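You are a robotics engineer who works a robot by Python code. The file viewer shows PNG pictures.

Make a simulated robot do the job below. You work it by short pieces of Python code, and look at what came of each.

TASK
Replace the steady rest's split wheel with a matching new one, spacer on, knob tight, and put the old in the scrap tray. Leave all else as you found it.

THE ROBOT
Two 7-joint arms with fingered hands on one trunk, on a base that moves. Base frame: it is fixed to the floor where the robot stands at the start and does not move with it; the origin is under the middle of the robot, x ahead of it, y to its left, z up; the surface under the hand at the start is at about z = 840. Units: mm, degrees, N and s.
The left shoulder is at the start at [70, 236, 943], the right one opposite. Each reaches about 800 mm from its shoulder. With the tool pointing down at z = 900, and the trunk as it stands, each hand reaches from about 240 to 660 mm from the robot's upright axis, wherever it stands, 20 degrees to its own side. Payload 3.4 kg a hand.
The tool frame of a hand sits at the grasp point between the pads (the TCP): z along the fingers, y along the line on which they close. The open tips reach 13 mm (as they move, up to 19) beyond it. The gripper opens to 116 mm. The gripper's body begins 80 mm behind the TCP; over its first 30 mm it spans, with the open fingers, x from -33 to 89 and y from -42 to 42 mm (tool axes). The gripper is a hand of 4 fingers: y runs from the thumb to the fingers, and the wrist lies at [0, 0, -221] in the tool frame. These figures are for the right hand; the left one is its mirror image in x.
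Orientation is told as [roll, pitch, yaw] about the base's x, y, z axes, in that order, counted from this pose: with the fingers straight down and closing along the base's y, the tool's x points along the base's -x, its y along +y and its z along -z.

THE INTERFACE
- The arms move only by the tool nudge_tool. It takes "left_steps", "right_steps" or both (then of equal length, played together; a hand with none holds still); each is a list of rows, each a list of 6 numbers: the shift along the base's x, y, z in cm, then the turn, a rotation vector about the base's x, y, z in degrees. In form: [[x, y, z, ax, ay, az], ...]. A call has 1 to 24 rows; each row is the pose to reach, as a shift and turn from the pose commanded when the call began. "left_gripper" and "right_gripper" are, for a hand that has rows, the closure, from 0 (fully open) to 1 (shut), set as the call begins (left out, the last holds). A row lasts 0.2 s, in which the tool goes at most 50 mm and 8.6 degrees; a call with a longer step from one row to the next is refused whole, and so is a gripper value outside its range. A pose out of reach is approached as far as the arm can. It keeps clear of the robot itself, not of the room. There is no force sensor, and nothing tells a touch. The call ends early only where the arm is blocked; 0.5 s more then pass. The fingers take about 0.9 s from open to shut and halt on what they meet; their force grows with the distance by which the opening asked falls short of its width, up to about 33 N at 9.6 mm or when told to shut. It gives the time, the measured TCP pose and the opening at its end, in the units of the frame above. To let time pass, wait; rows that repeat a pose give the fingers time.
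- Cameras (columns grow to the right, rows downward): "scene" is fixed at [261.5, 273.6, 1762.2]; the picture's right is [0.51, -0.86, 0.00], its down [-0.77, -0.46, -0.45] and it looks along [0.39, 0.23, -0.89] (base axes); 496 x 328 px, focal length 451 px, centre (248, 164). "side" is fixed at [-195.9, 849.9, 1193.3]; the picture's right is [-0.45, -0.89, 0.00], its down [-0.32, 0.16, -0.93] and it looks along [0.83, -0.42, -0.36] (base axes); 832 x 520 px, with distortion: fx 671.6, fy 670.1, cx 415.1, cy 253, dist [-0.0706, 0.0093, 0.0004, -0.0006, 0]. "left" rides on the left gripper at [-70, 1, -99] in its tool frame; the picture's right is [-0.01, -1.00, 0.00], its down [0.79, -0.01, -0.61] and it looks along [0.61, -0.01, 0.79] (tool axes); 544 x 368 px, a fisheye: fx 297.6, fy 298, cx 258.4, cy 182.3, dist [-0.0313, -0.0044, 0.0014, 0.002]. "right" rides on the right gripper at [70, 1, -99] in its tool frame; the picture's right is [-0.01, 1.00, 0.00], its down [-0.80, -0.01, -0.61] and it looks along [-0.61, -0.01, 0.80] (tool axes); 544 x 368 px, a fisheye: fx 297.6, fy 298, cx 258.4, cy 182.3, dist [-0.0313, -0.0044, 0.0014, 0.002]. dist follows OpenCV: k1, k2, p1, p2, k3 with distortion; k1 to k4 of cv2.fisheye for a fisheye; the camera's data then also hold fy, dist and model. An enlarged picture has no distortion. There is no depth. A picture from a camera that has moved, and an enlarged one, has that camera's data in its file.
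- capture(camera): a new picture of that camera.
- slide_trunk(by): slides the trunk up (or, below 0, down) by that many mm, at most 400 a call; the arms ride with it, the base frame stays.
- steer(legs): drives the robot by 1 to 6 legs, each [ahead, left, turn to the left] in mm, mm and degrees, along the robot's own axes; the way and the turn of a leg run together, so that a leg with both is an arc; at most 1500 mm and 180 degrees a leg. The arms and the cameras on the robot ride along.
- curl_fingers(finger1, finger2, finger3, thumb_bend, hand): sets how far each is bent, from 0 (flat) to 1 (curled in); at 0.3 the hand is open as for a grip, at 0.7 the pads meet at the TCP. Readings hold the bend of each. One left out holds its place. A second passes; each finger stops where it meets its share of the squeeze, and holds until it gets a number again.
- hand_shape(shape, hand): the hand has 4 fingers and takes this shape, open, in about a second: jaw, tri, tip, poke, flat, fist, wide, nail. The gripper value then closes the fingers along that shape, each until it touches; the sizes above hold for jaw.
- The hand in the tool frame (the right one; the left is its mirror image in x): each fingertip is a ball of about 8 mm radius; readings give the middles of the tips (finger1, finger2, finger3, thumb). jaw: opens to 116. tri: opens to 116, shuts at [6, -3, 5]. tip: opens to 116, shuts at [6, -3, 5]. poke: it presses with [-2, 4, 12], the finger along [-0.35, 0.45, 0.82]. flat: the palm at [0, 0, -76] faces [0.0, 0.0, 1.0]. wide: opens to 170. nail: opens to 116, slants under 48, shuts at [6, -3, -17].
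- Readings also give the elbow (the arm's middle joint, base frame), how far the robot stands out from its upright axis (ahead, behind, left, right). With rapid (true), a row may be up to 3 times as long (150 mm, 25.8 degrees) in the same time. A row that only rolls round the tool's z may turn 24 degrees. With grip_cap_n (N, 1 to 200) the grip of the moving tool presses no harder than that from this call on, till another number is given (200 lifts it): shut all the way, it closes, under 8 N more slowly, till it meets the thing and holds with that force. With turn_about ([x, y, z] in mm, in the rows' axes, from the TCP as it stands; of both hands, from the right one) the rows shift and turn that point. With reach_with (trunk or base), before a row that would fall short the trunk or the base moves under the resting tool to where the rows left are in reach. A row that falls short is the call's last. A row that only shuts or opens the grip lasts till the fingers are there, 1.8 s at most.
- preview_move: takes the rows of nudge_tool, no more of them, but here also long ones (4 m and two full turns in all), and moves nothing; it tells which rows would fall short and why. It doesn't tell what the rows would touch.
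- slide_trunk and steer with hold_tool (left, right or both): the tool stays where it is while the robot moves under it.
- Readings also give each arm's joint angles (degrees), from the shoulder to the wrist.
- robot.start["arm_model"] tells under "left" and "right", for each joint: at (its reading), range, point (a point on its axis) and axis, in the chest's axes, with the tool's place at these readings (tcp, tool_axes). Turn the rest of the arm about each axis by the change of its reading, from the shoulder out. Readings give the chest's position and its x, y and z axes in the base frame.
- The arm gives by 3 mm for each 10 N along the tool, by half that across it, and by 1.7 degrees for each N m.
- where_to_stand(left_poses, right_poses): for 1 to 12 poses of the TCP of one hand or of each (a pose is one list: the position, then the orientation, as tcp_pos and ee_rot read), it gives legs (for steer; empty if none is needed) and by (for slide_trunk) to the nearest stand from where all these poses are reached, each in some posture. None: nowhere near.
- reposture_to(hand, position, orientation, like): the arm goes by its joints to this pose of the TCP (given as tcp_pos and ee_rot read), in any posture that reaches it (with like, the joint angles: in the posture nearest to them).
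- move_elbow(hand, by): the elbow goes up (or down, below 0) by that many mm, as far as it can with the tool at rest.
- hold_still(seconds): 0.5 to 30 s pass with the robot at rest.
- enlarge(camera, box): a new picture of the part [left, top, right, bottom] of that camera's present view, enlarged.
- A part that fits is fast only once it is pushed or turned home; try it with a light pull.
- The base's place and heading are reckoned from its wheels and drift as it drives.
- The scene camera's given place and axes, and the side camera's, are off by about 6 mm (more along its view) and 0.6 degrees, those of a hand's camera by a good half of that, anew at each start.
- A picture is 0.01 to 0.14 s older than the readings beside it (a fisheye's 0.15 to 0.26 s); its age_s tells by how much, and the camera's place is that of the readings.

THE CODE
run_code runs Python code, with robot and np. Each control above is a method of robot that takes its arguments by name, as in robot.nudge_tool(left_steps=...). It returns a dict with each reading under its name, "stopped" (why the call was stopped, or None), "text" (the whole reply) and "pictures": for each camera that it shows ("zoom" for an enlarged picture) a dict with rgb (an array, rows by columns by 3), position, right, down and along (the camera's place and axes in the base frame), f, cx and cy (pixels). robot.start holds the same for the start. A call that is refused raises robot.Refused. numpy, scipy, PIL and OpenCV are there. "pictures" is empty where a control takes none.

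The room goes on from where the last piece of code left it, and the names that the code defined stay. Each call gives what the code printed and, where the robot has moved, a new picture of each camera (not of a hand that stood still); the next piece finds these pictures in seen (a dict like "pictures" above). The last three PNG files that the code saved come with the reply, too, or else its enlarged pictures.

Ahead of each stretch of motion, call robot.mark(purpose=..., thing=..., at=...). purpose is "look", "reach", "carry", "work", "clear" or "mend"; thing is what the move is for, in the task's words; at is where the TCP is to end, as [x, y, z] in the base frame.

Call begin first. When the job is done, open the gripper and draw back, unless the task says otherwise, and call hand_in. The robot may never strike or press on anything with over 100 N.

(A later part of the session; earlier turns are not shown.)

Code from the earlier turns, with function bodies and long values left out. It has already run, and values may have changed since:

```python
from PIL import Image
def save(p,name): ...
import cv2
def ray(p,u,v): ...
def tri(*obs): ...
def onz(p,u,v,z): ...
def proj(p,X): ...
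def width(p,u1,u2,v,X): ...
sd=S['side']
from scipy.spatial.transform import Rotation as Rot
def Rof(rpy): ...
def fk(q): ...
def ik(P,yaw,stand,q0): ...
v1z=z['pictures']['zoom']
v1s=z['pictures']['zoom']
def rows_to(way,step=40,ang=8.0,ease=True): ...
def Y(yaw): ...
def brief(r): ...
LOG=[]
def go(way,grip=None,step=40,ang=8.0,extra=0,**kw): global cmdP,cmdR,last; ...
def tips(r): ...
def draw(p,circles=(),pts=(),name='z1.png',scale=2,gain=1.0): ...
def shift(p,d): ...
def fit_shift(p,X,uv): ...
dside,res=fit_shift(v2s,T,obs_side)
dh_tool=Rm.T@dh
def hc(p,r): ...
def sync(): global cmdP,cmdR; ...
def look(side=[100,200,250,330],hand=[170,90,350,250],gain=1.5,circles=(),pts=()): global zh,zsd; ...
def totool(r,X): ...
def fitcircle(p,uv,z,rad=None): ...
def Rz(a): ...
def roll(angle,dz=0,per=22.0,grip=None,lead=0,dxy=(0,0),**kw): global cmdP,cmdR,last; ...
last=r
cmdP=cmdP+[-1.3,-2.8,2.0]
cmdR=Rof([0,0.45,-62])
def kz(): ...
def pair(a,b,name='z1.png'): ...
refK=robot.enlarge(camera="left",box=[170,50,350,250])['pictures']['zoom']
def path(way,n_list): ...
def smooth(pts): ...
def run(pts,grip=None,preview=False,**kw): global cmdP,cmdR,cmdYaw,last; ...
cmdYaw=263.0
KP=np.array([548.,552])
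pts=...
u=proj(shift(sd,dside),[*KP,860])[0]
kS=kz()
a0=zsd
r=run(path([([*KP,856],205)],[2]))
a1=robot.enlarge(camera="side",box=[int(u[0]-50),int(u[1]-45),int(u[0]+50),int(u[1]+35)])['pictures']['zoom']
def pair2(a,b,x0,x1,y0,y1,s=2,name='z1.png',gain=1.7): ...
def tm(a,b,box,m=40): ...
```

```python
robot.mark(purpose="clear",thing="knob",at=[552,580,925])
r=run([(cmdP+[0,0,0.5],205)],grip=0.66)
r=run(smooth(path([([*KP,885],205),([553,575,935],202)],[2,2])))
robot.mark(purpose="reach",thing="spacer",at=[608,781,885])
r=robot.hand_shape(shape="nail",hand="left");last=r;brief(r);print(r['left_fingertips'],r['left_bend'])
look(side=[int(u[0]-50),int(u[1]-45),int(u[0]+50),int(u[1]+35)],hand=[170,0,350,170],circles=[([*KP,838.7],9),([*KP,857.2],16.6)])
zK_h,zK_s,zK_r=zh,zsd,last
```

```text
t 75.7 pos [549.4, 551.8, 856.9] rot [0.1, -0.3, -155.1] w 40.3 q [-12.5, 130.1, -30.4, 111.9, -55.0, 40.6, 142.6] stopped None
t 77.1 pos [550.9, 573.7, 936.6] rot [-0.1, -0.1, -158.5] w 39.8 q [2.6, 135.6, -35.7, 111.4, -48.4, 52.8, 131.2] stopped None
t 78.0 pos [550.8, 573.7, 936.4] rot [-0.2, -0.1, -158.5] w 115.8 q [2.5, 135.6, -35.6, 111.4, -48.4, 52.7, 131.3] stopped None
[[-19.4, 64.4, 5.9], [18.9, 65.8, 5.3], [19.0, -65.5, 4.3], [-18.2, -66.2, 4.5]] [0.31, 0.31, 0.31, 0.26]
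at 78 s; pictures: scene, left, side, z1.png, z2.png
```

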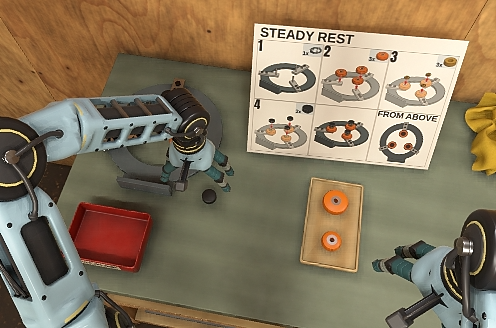

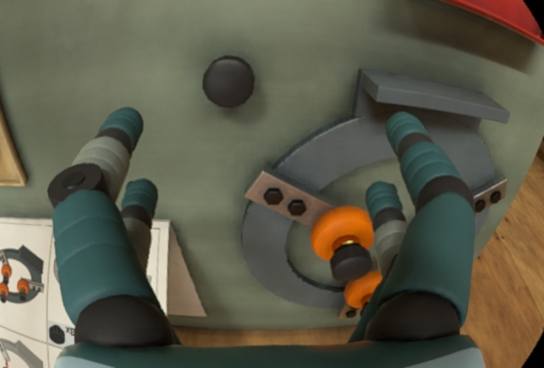

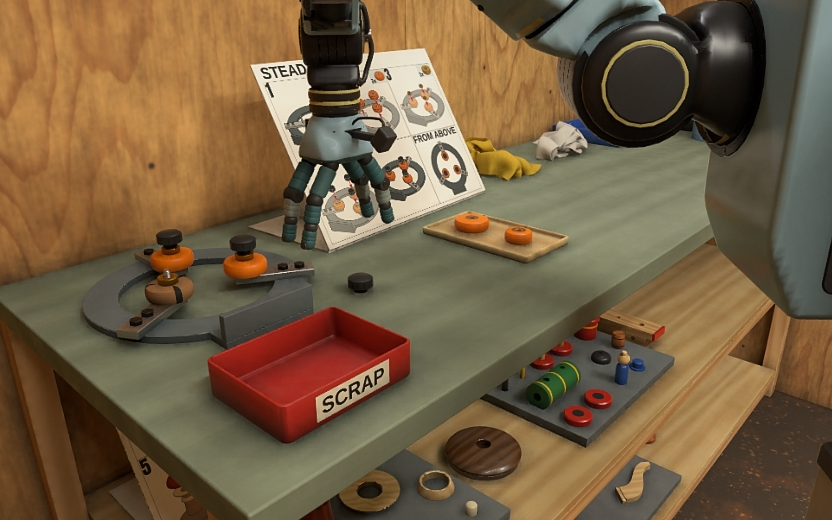

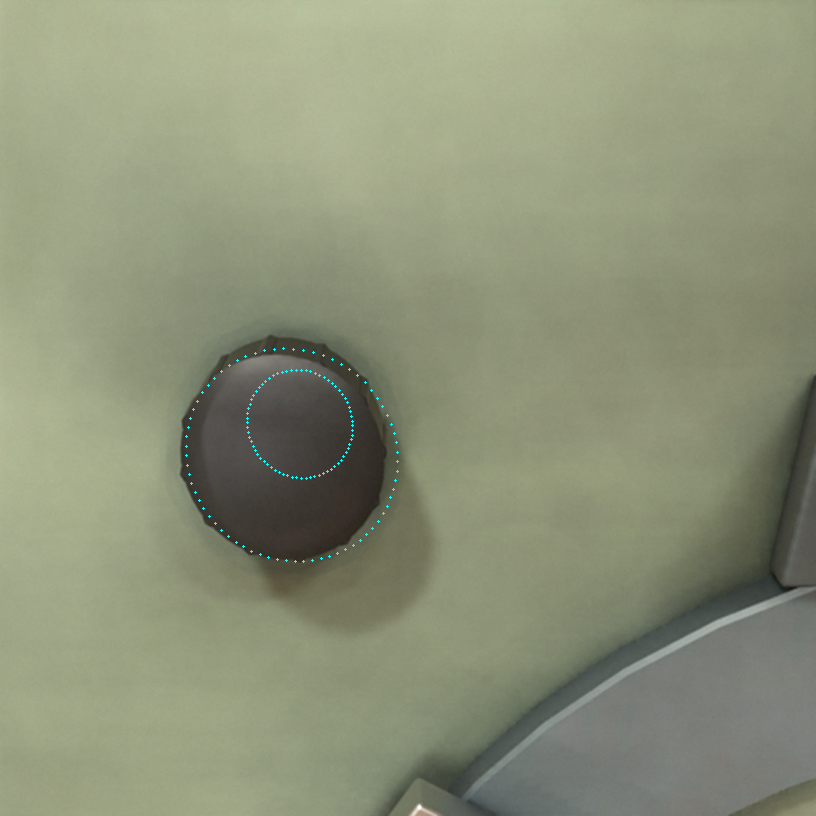

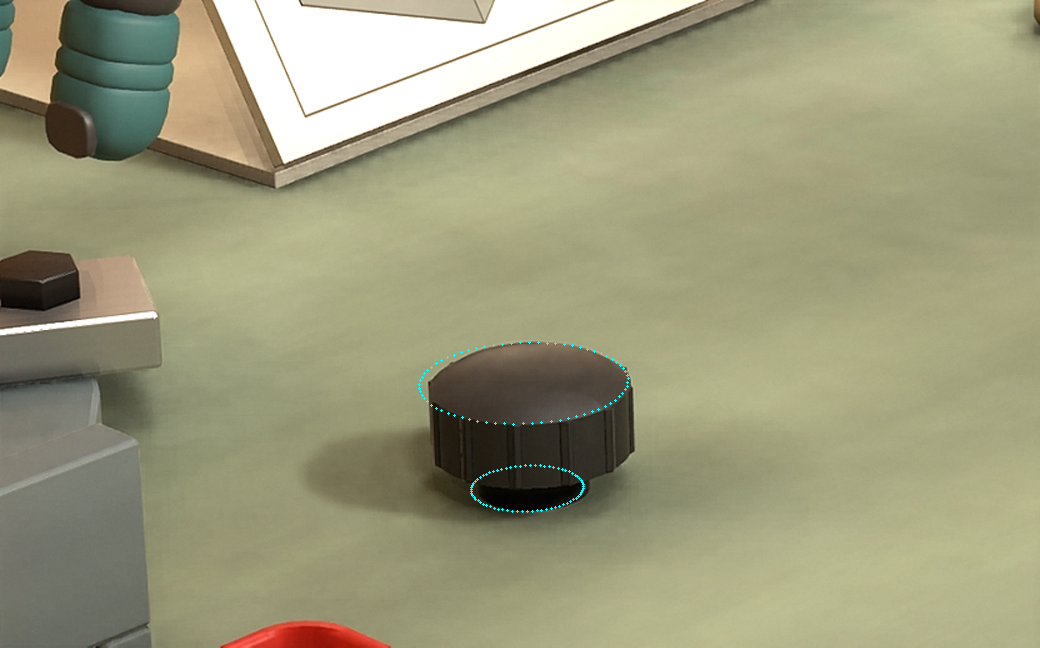

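```python
AX=np.array([589.3,781.0])
pts=smooth(path([([595,745,940],182),([608.3,781,925],180),([608.3,781,908],180)],[5,2,2]))
r=run(pts,grip=0.70)
print(r['left_fingertips'],r['left_bend'])
SP=[([*AX,z],rad) for z,rad in [(886,12),(895,3)]]
look(side=[115,215,225,315],hand=[180,20,350,200],circles=SP,pts=tips(last))
```

```text
t 80.2 pos [608.4, 779.9, 906.4] rot [-0.1, -0.3, 180.0] w 35.1 q [5.2, 111.0, -43.7, 64.3, -52.2, 68.7, 76.8] stopped None
[[-19.3, 23.8, -17.1], [19.1, 24.3, -16.2], [19.1, -24.4, -17.0], [-18.6, -24.8, -16.5]] [0.62, 0.62, 0.62, 0.48]
at 80 s; pictures: scene, left, side, z1.png, z2.png
```

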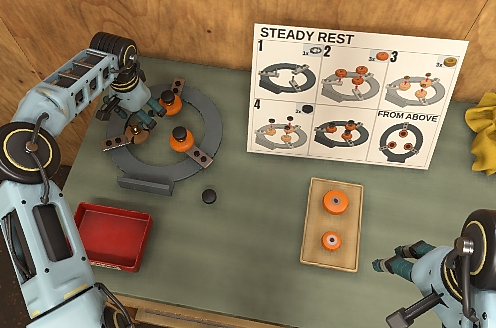

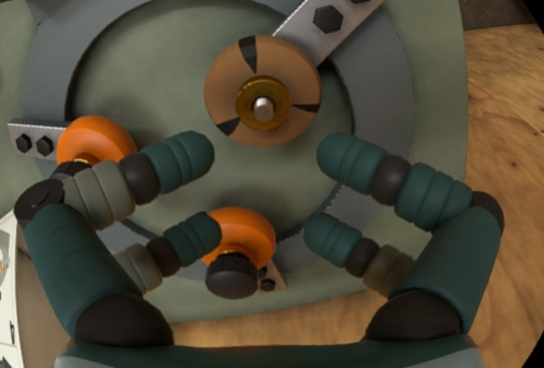

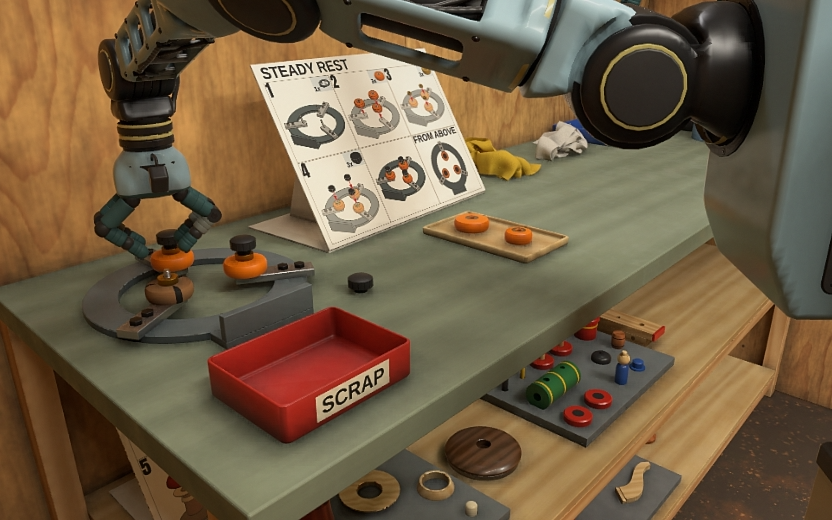

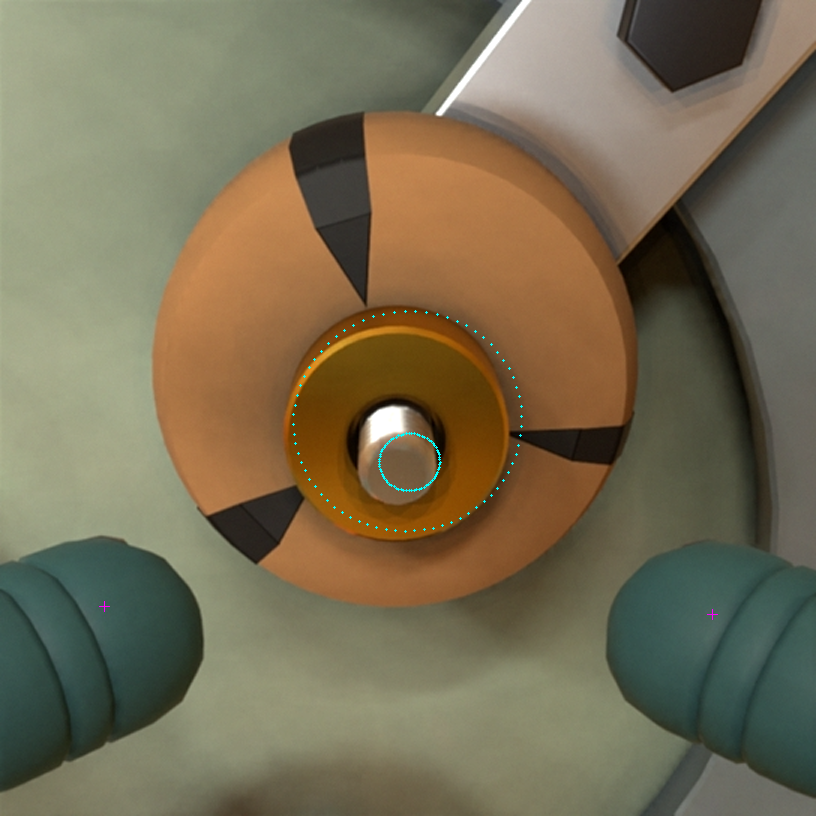

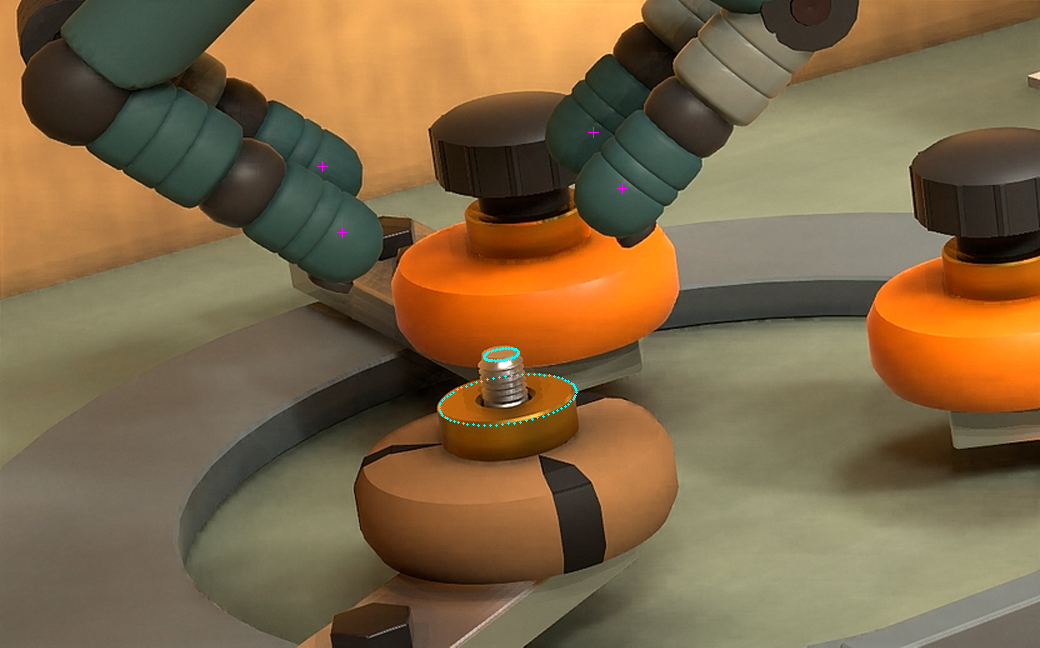

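```python
r=run(path([([608.3,781,882],180),([608.3,781,873],180)],[2,2]))
print(r['left_fingertips'],r['left_bend'])
look(side=[125,240,215,315],hand=[180,70,350,220],circles=SP,pts=tips(last))
```

```text
t 81.5 pos [608.8, 781.4, 872.1] rot [-0.2, -0.3, 180.0] w 35.6 q [3.3, 107.1, -43.5, 62.9, -53.7, 65.6, 76.8] stopped None
[[-19.0, 24.7, -17.0], [19.1, 24.3, -16.2], [19.1, -24.4, -17.0], [-18.6, -24.8, -16.5]] [0.62, 0.62, 0.62, 0.48]
at 81 s; pictures: scene, left, side, z1.png, z2.png
```

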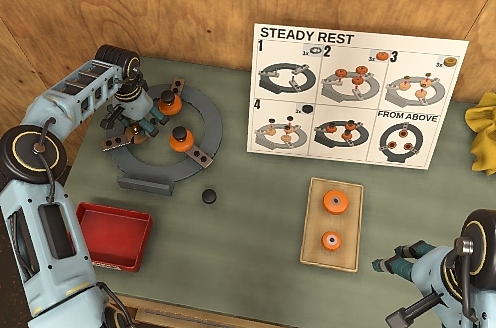

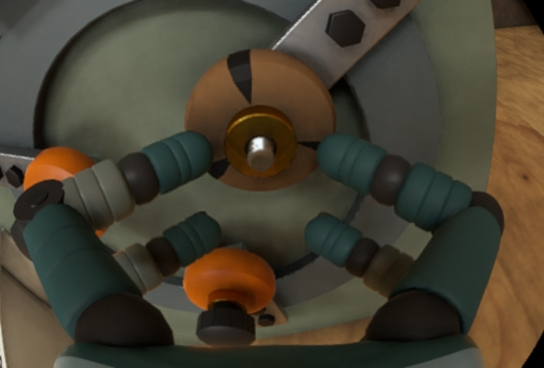

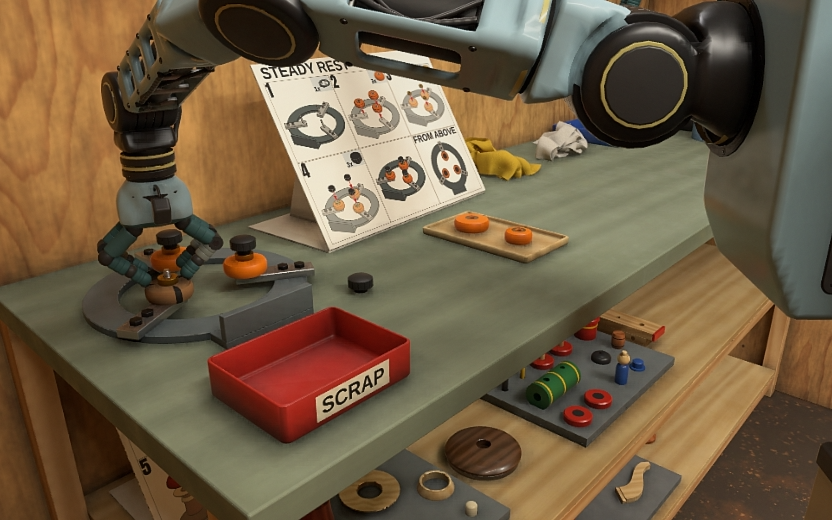

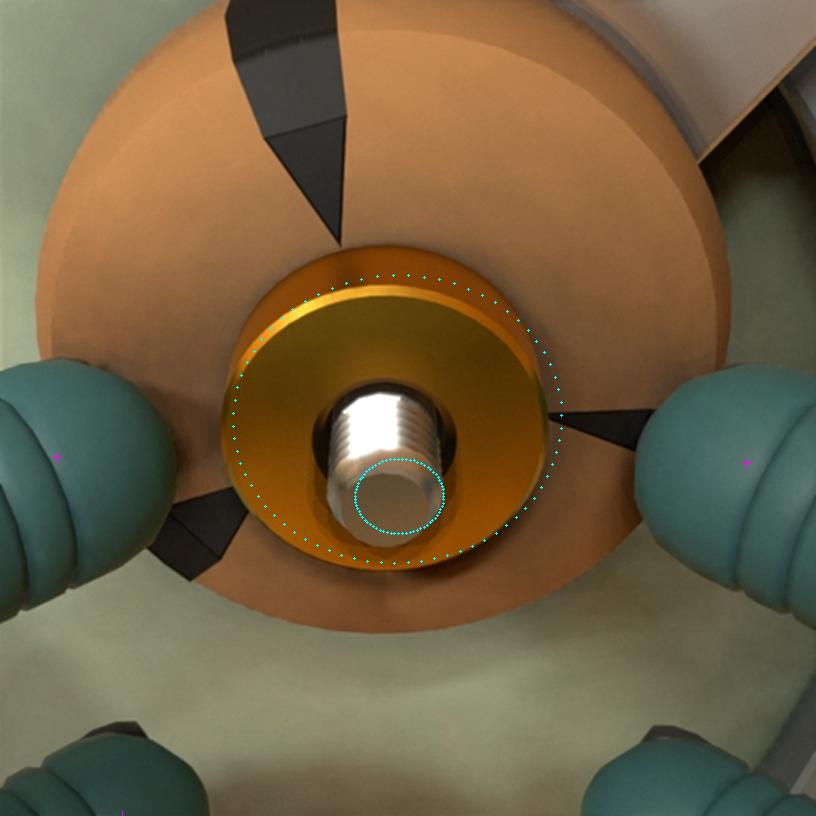

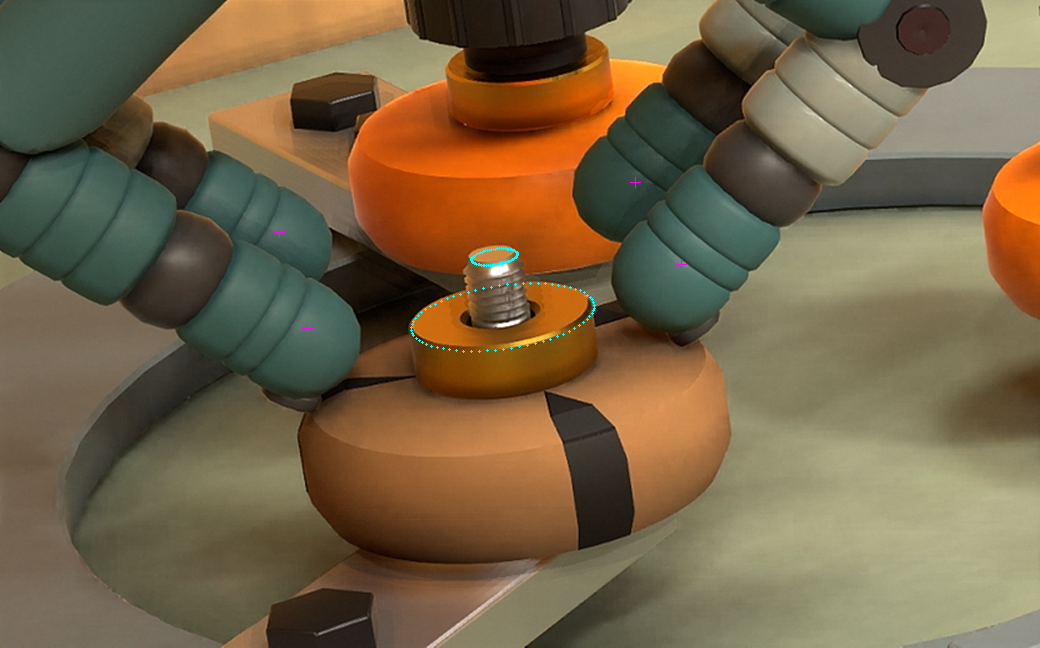

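```python
r=run(path([([605.4,779.5,873],180)],[2]))
look(side=[125,240,215,315],hand=[180,70,350,220]);h0=zh
r=run([(cmdP,180)],grip=1.0,grip_cap_n=6)
print(r['left_fingertips'],r['left_bend'])
look(side=[125,240,215,315],hand=[180,70,350,220]);save(h0,'z3.png')
```

```text
t 82.2 pos [607.2, 780.7, 873.2] rot [-0.2, -0.2, 180.0] w 35.6 q [4.0, 108.1, -44.9, 64.4, -52.9, 64.8, 77.0] stopped None
t 83.6 pos [607.0, 780.4, 873.1] rot [-0.2, -0.3, 180.0] w 13.4 q [3.9, 108.1, -44.8, 64.4, -53.0, 64.9, 77.1] stopped None
[[-19.4, 17.5, -17.4], [18.9, 6.7, -16.7], [18.8, -7.3, -16.9], [-19.6, -18.8, -17.8]] [0.68, 0.75, 0.75, 0.48]
at 84 s; pictures: scene, left, side, z1.png, z2.png, z3.png
```

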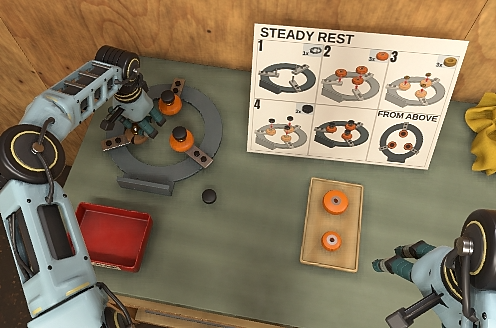

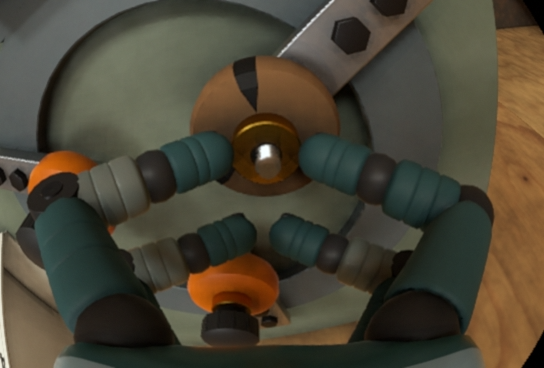

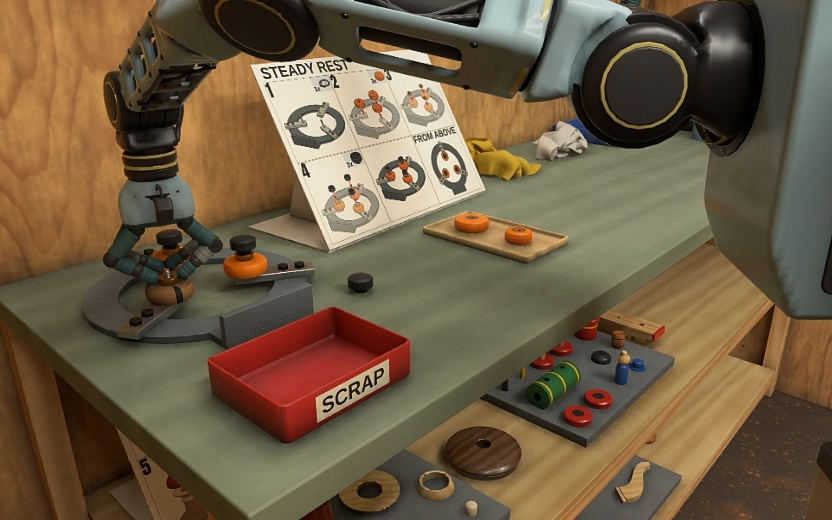

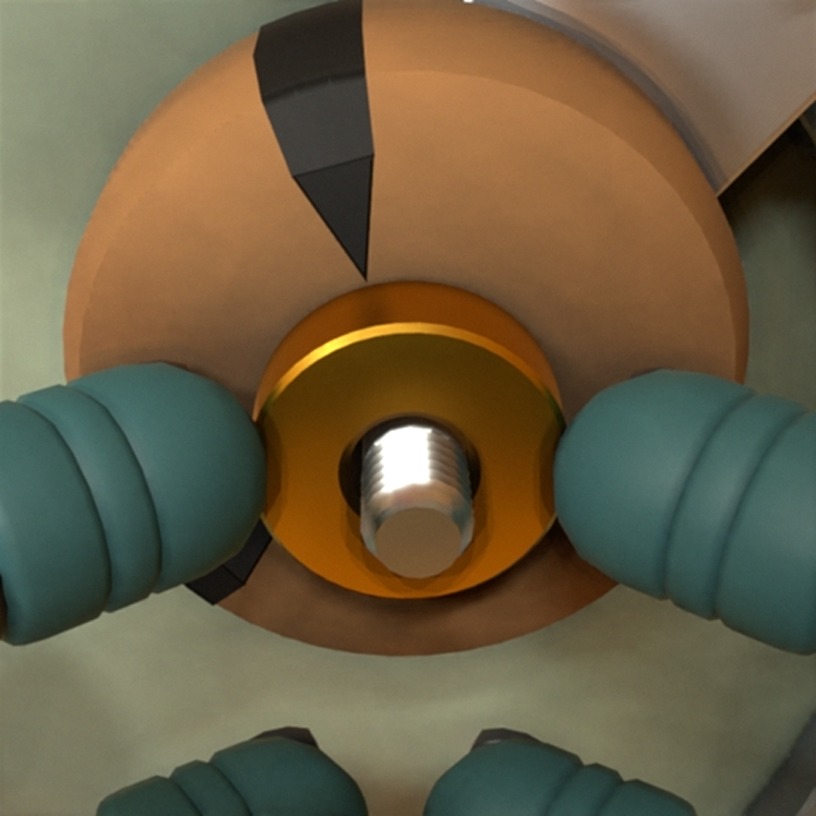

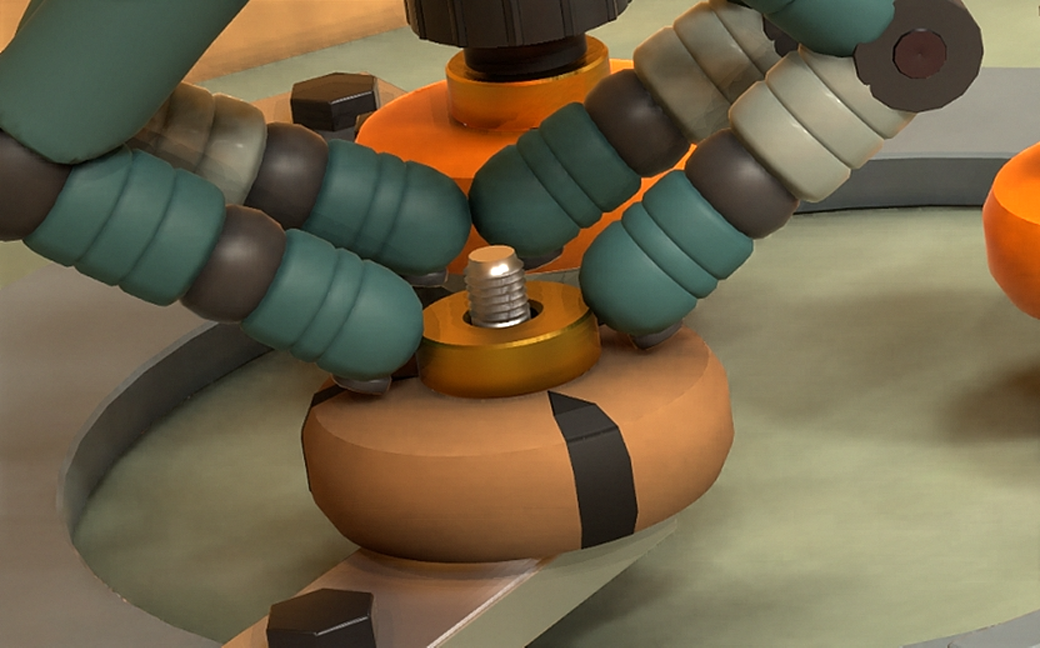

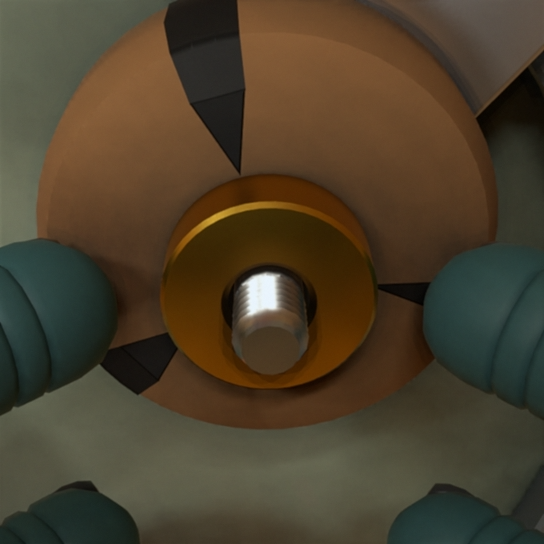

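```python
refS_h,refS_s=zh,zsd
robot.mark(purpose="carry",thing="spacer (set aside on the bench)",at=[514,455,833])
r=run(path([([605.4,779.5,879],180),([605.4,779.5,903],180)],[2,3]))
print(r['left_fingertips'],r['left_bend'])
look(side=[125,230,215,305],hand=[180,70,350,220])
```

```text
t 85.3 pos [607.6, 779.3, 901.2] rot [-0.2, -0.3, 180.0] w 0.2 q [5.3, 111.4, -45.0, 65.3, -51.5, 67.4, 76.9] stopped None
[[-19.1, 7.2, -17.3], [19.8, 6.2, -16.1], [18.6, -6.3, -15.5], [-18.9, -7.1, -16.3]] [0.76, 0.76, 0.76, 0.53]
at 85 s; pictures: scene, left, side, z1.png, z2.png
```

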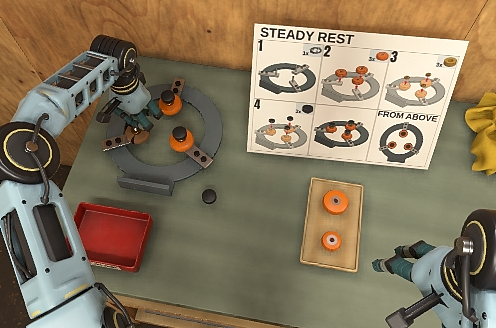

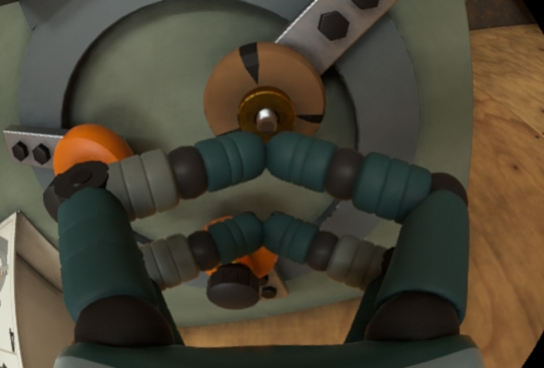

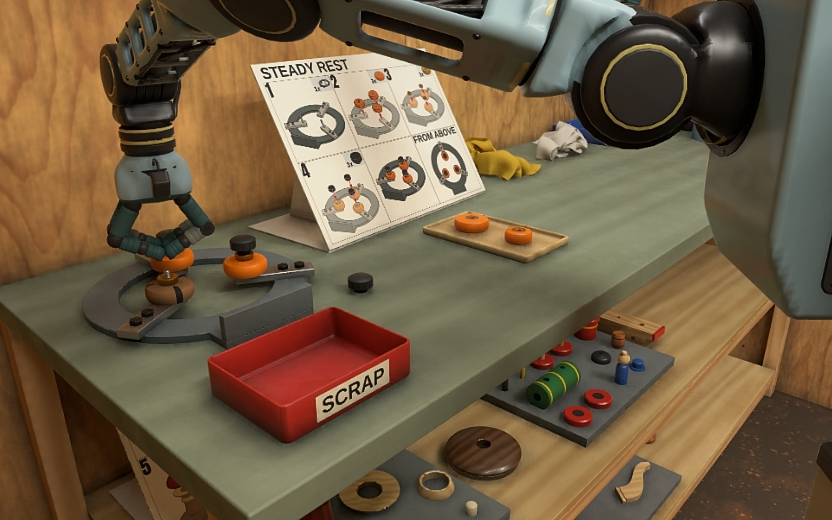

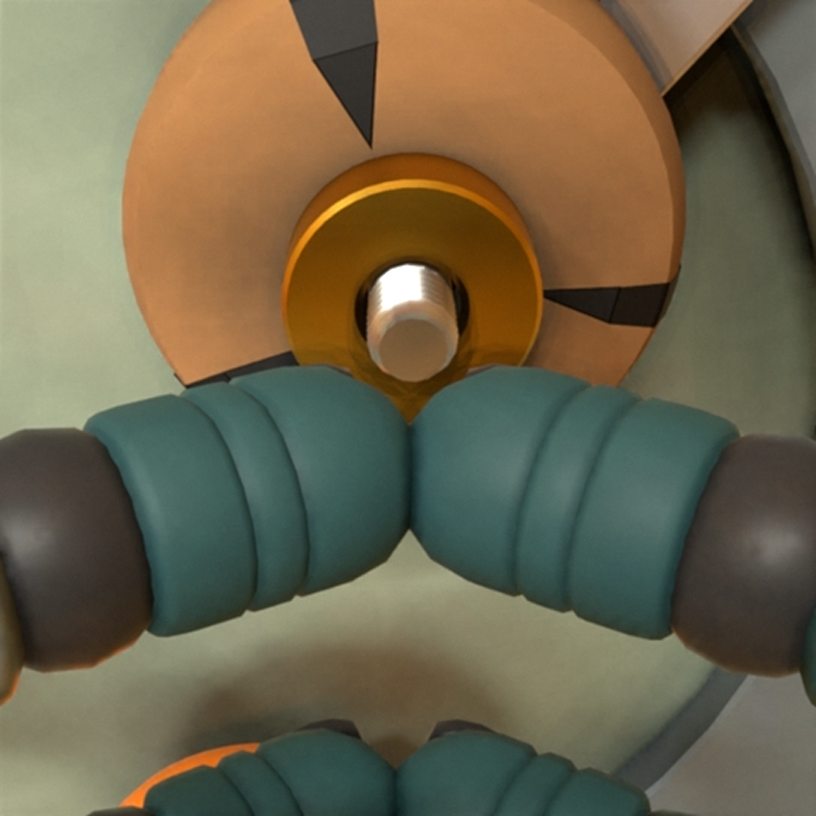

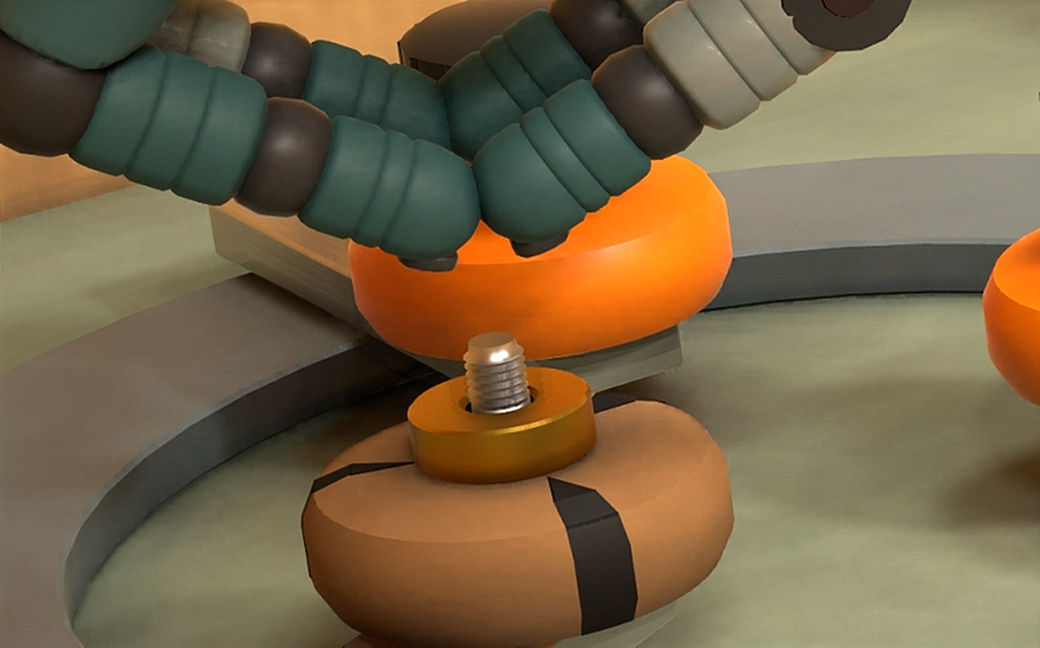

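```python
robot.mark(purpose="reach",thing="split wheel (with the spacer lying on it)",at=[588,780,875])
r=run(path([([587.5,780,912],172)],[2]),grip=0.55,grip_cap_n=16)
r=robot.hand_shape(shape="jaw",hand="left");last=r;brief(r)
r=run(path([([587.5,780,905],172),([587.5,780,876],172)],[2,3]),grip=0.40)
print(r['left_fingertips'],tips(r).round(1))
look(side=[110,235,230,330],hand=[150,60,380,270],circles=[([*AX,869],28.5),([*AX,886],12)],pts=tips(last))
```

```text
t 86.3 pos [589.2, 779.0, 912.5] rot [-0.2, -0.2, 171.7] w 52.3 q [10.7, 116.0, -52.1, 71.3, -49.5, 65.4, 68.6] stopped None
t 87.2 pos [589.0, 779.1, 912.7] rot [-0.2, -0.3, 171.7] w 113.8 q [10.6, 115.9, -52.1, 71.3, -49.4, 65.5, 68.6] stopped None
t 88.8 pos [589.1, 779.5, 876.9] rot [-0.2, -0.3, 171.7] w 70.5 q [9.2, 112.3, -52.9, 70.6, -50.6, 61.9, 69.0] stopped None
[[-18.9, 42.6, 5.2], [18.8, 41.7, 5.3], [19.2, -42.4, 4.6], [-19.7, -43.1, 4.2]] [[564.2 740.1 871.7]
 [601.7 735.5 871.4]
 [614.2 818.7 872.3]
 [575.8 825.  873. ]]
at 89 s; pictures: scene, left, side, z1.png, z2.png
```

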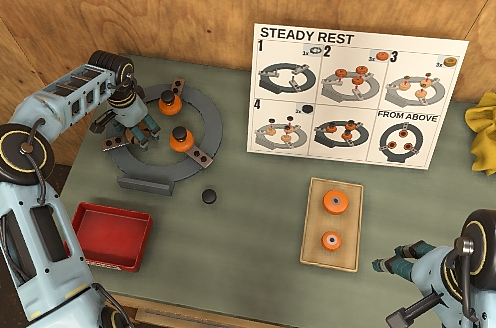

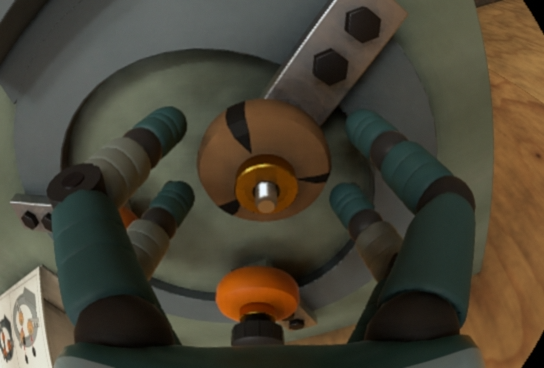

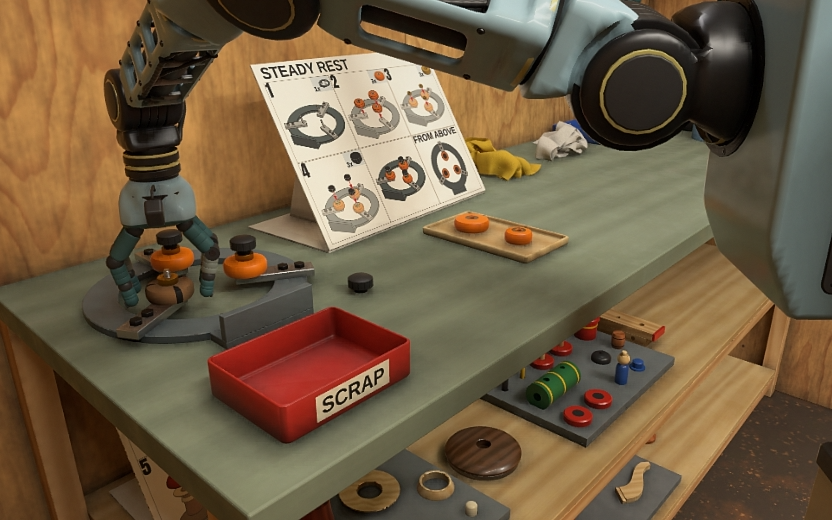

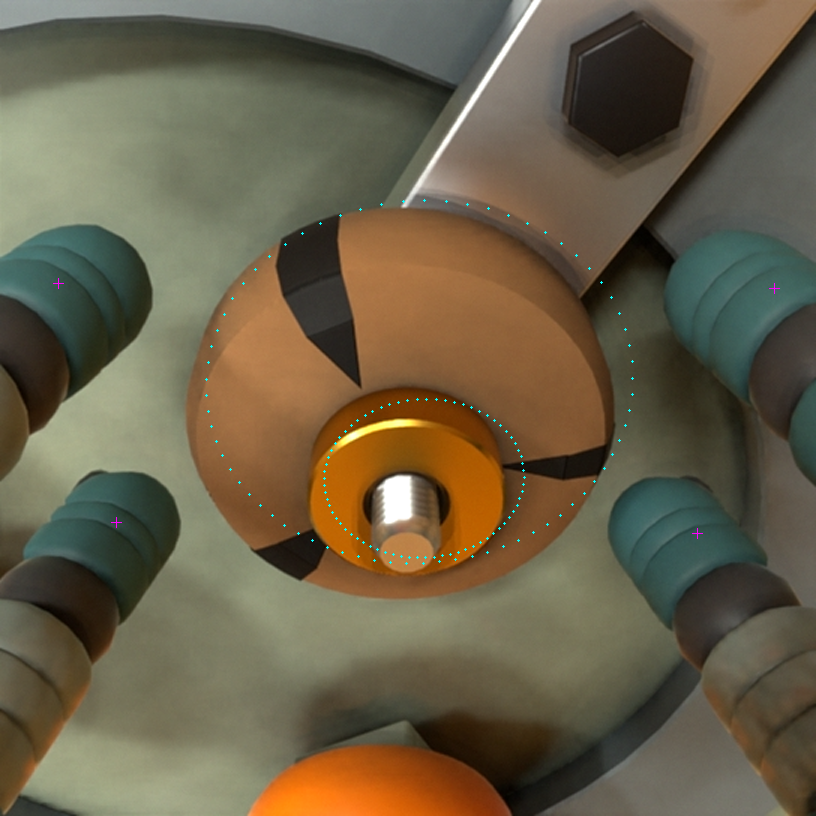

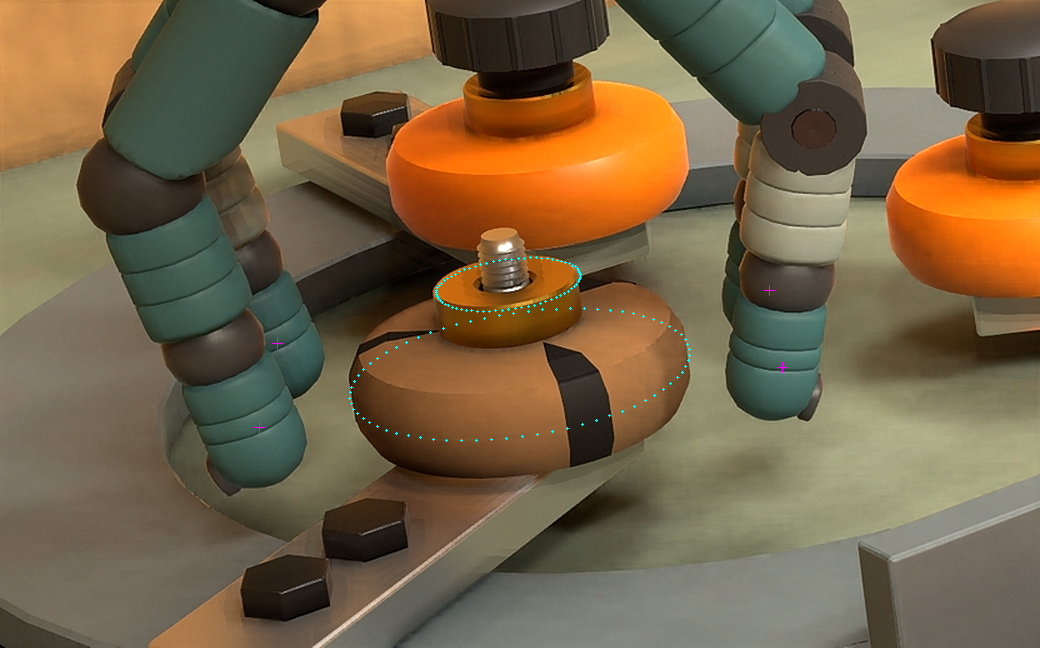

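```python
r=run(path([([587.5,780,874.3],172)],[1]))
r=run([(cmdP,172)],grip=1.0,grip_cap_n=16)
print(r['left_fingertips'])
WB=[110,225,230,330];HB=[150,60,380,270]
look(side=WB,hand=HB);refW_h,refW_s=zh,zsd;refW_cmd=cmdP.copy();save(zh,'z3.png')
robot.mark(purpose="carry",thing="split wheel",at=[365,690,857])
r=run(path([([587.5,780,886],172)],[4]))
print(r['left_fingertips'])
look(side=WB,hand=HB)
```

```text
t 89.4 pos [588.8, 779.3, 875.6] rot [-0.2, -0.2, 171.7] w 71.8 q [9.2, 112.2, -53.2, 70.7, -50.5, 61.5, 68.9] stopped None
t 91.1 pos [588.8, 779.4, 875.1] rot [-0.2, -0.3, 171.7] w 37.5 q [9.2, 112.2, -53.2, 70.7, -50.5, 61.5, 68.9] stopped None
[[-19.1, 26.2, 4.0], [18.4, 27.9, 5.0], [18.8, -28.2, 5.2], [-19.1, -25.1, 4.1]]
t 92.3 pos [588.5, 778.9, 885.4] rot [-0.2, -0.2, 171.7] w 37.6 q [9.6, 113.5, -52.9, 71.0, -50.1, 62.7, 68.8] stopped None
[[-19.1, 26.2, 4.0], [18.4, 27.9, 5.0], [18.8, -28.2, 5.2], [-19.1, -25.1, 4.1]]
at 92 s; pictures: scene, left, side, z3.png, z1.png, z2.png
```

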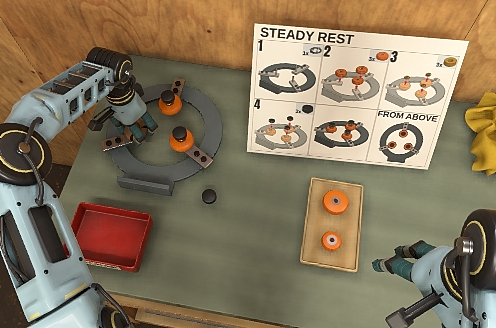

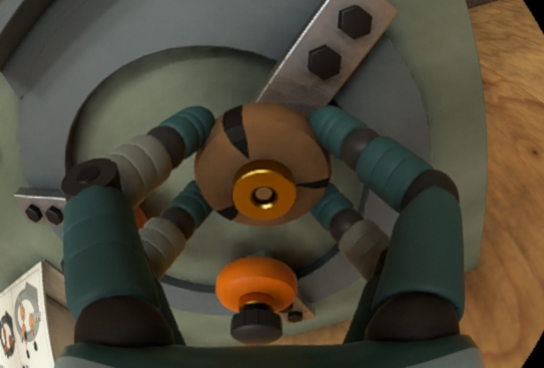

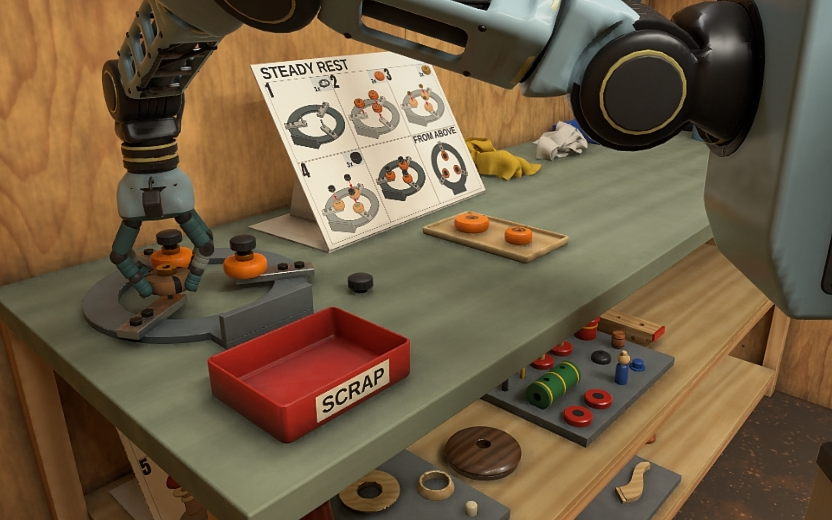

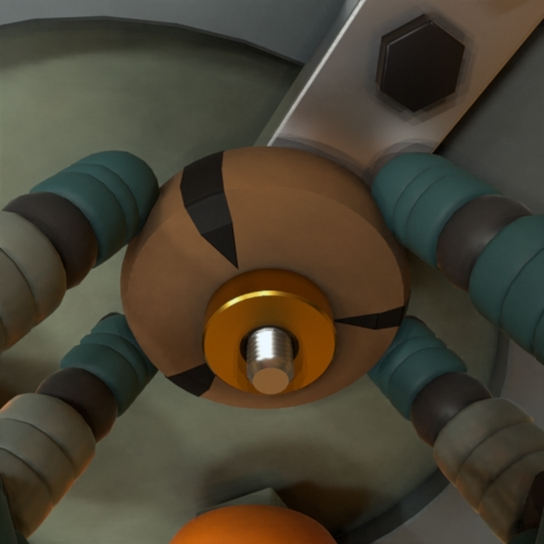

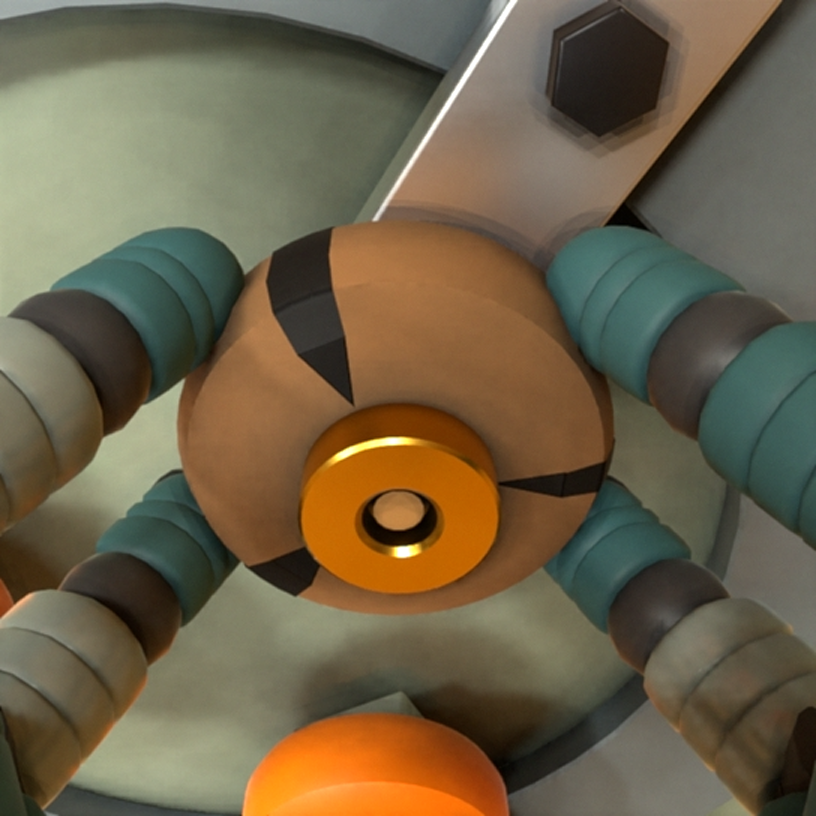

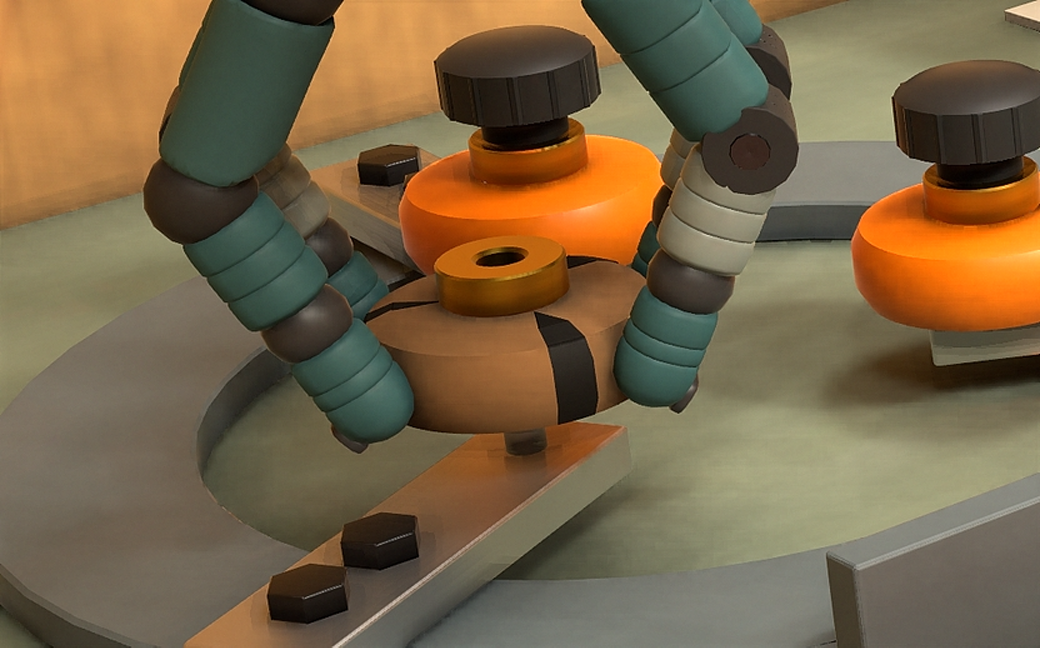

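```python
sds=shift(sd,dside);v1sc=shift(v1s,Rof([-0.1,0.2,-29.3])@dh_tool)
C=[tri((v1sc,*a),(sds,*b)) for a,b in [((252,137),(332,307)),((481,281),(410,342)),((263,455),(288,405)),((49,352),(209,360))]]
print(C);TC=np.mean([c[0] for c in C],0);print(TC)
TP=np.array([366.,688.])
def ease(P0,P1,y0,y1,n):
    out=[]
    for i in range(1,n+1):
        s=i/n;s=s*s*(3-2*s);out.append((np.array(P0,float)+(np.array(P1,float)-P0)*s,y0+(y1-y0)*s))
    return out
p1=path([([587.5,780,922],172)],[6])
p2=ease(np.array([587.5,780,922]),[*TP,915],172,200,11)
p2=[(P+[0,0,16*np.sin(np.pi*min(1,(i+1)/11))**0.6 if i<10 else 0],y) for i,(P,y) in enumerate(p2)]
p3=ease(np.array([*TP,915]),[*TP,868],200,200,5)
pts=p1+p2+p3
print(np.round([p for p,y in pts]))
run(pts,preview=True)
```

```text
[(array([438.2, 628.4, 878. ]), [0.5, 0.5]), (array([329.9, 587.3, 877.3]), [0.1, 0.1]), (array([276.4, 729.3, 878.8]), [1.5, 1.5]), (array([382.5, 772.8, 877.6]), [0.1, 0.1])]
[356.75  679.45  877.925]
[[588. 780. 892.]
 [588. 780. 898.]
 [588. 780. 904.]
 [588. 780. 910.]
 [588. 780. 916.]
 [588. 780. 922.]
 [582. 778. 929.]
 [568. 772. 932.]
 [547. 763. 934.]
 [521. 752. 935.]
 [492. 740. 935.]
 [462. 728. 934.]
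 [433. 716. 932.]
 [406. 705. 930.]
 [385. 696. 927.]
 [371. 690. 923.]
 [366. 688. 915.]
 [366. 688. 910.]
 [366. 688. 898.]
 [366. 688. 885.]
 [366. 688. 873.]
 [366. 688. 868.]]
left hand would fall short: row 15, 16, 17, 18, 19, 20, 21, 22 (row 15: joint 2 at its end (1 is at the shoulder); short by 11.0 mm and 1.0 degrees; another posture of the arm reaches the last pose; with reach_with the robot looks for a place from which the rows are in reach)
left fingertips at the last pose, as now bent (base frame): [[357.0, 658.0, 864.0], [394.0, 668.0, 862.0], [375.0, 721.0, 863.0], [340.0, 706.0, 864.0]]
at 92 s; pictures: scene, side
```

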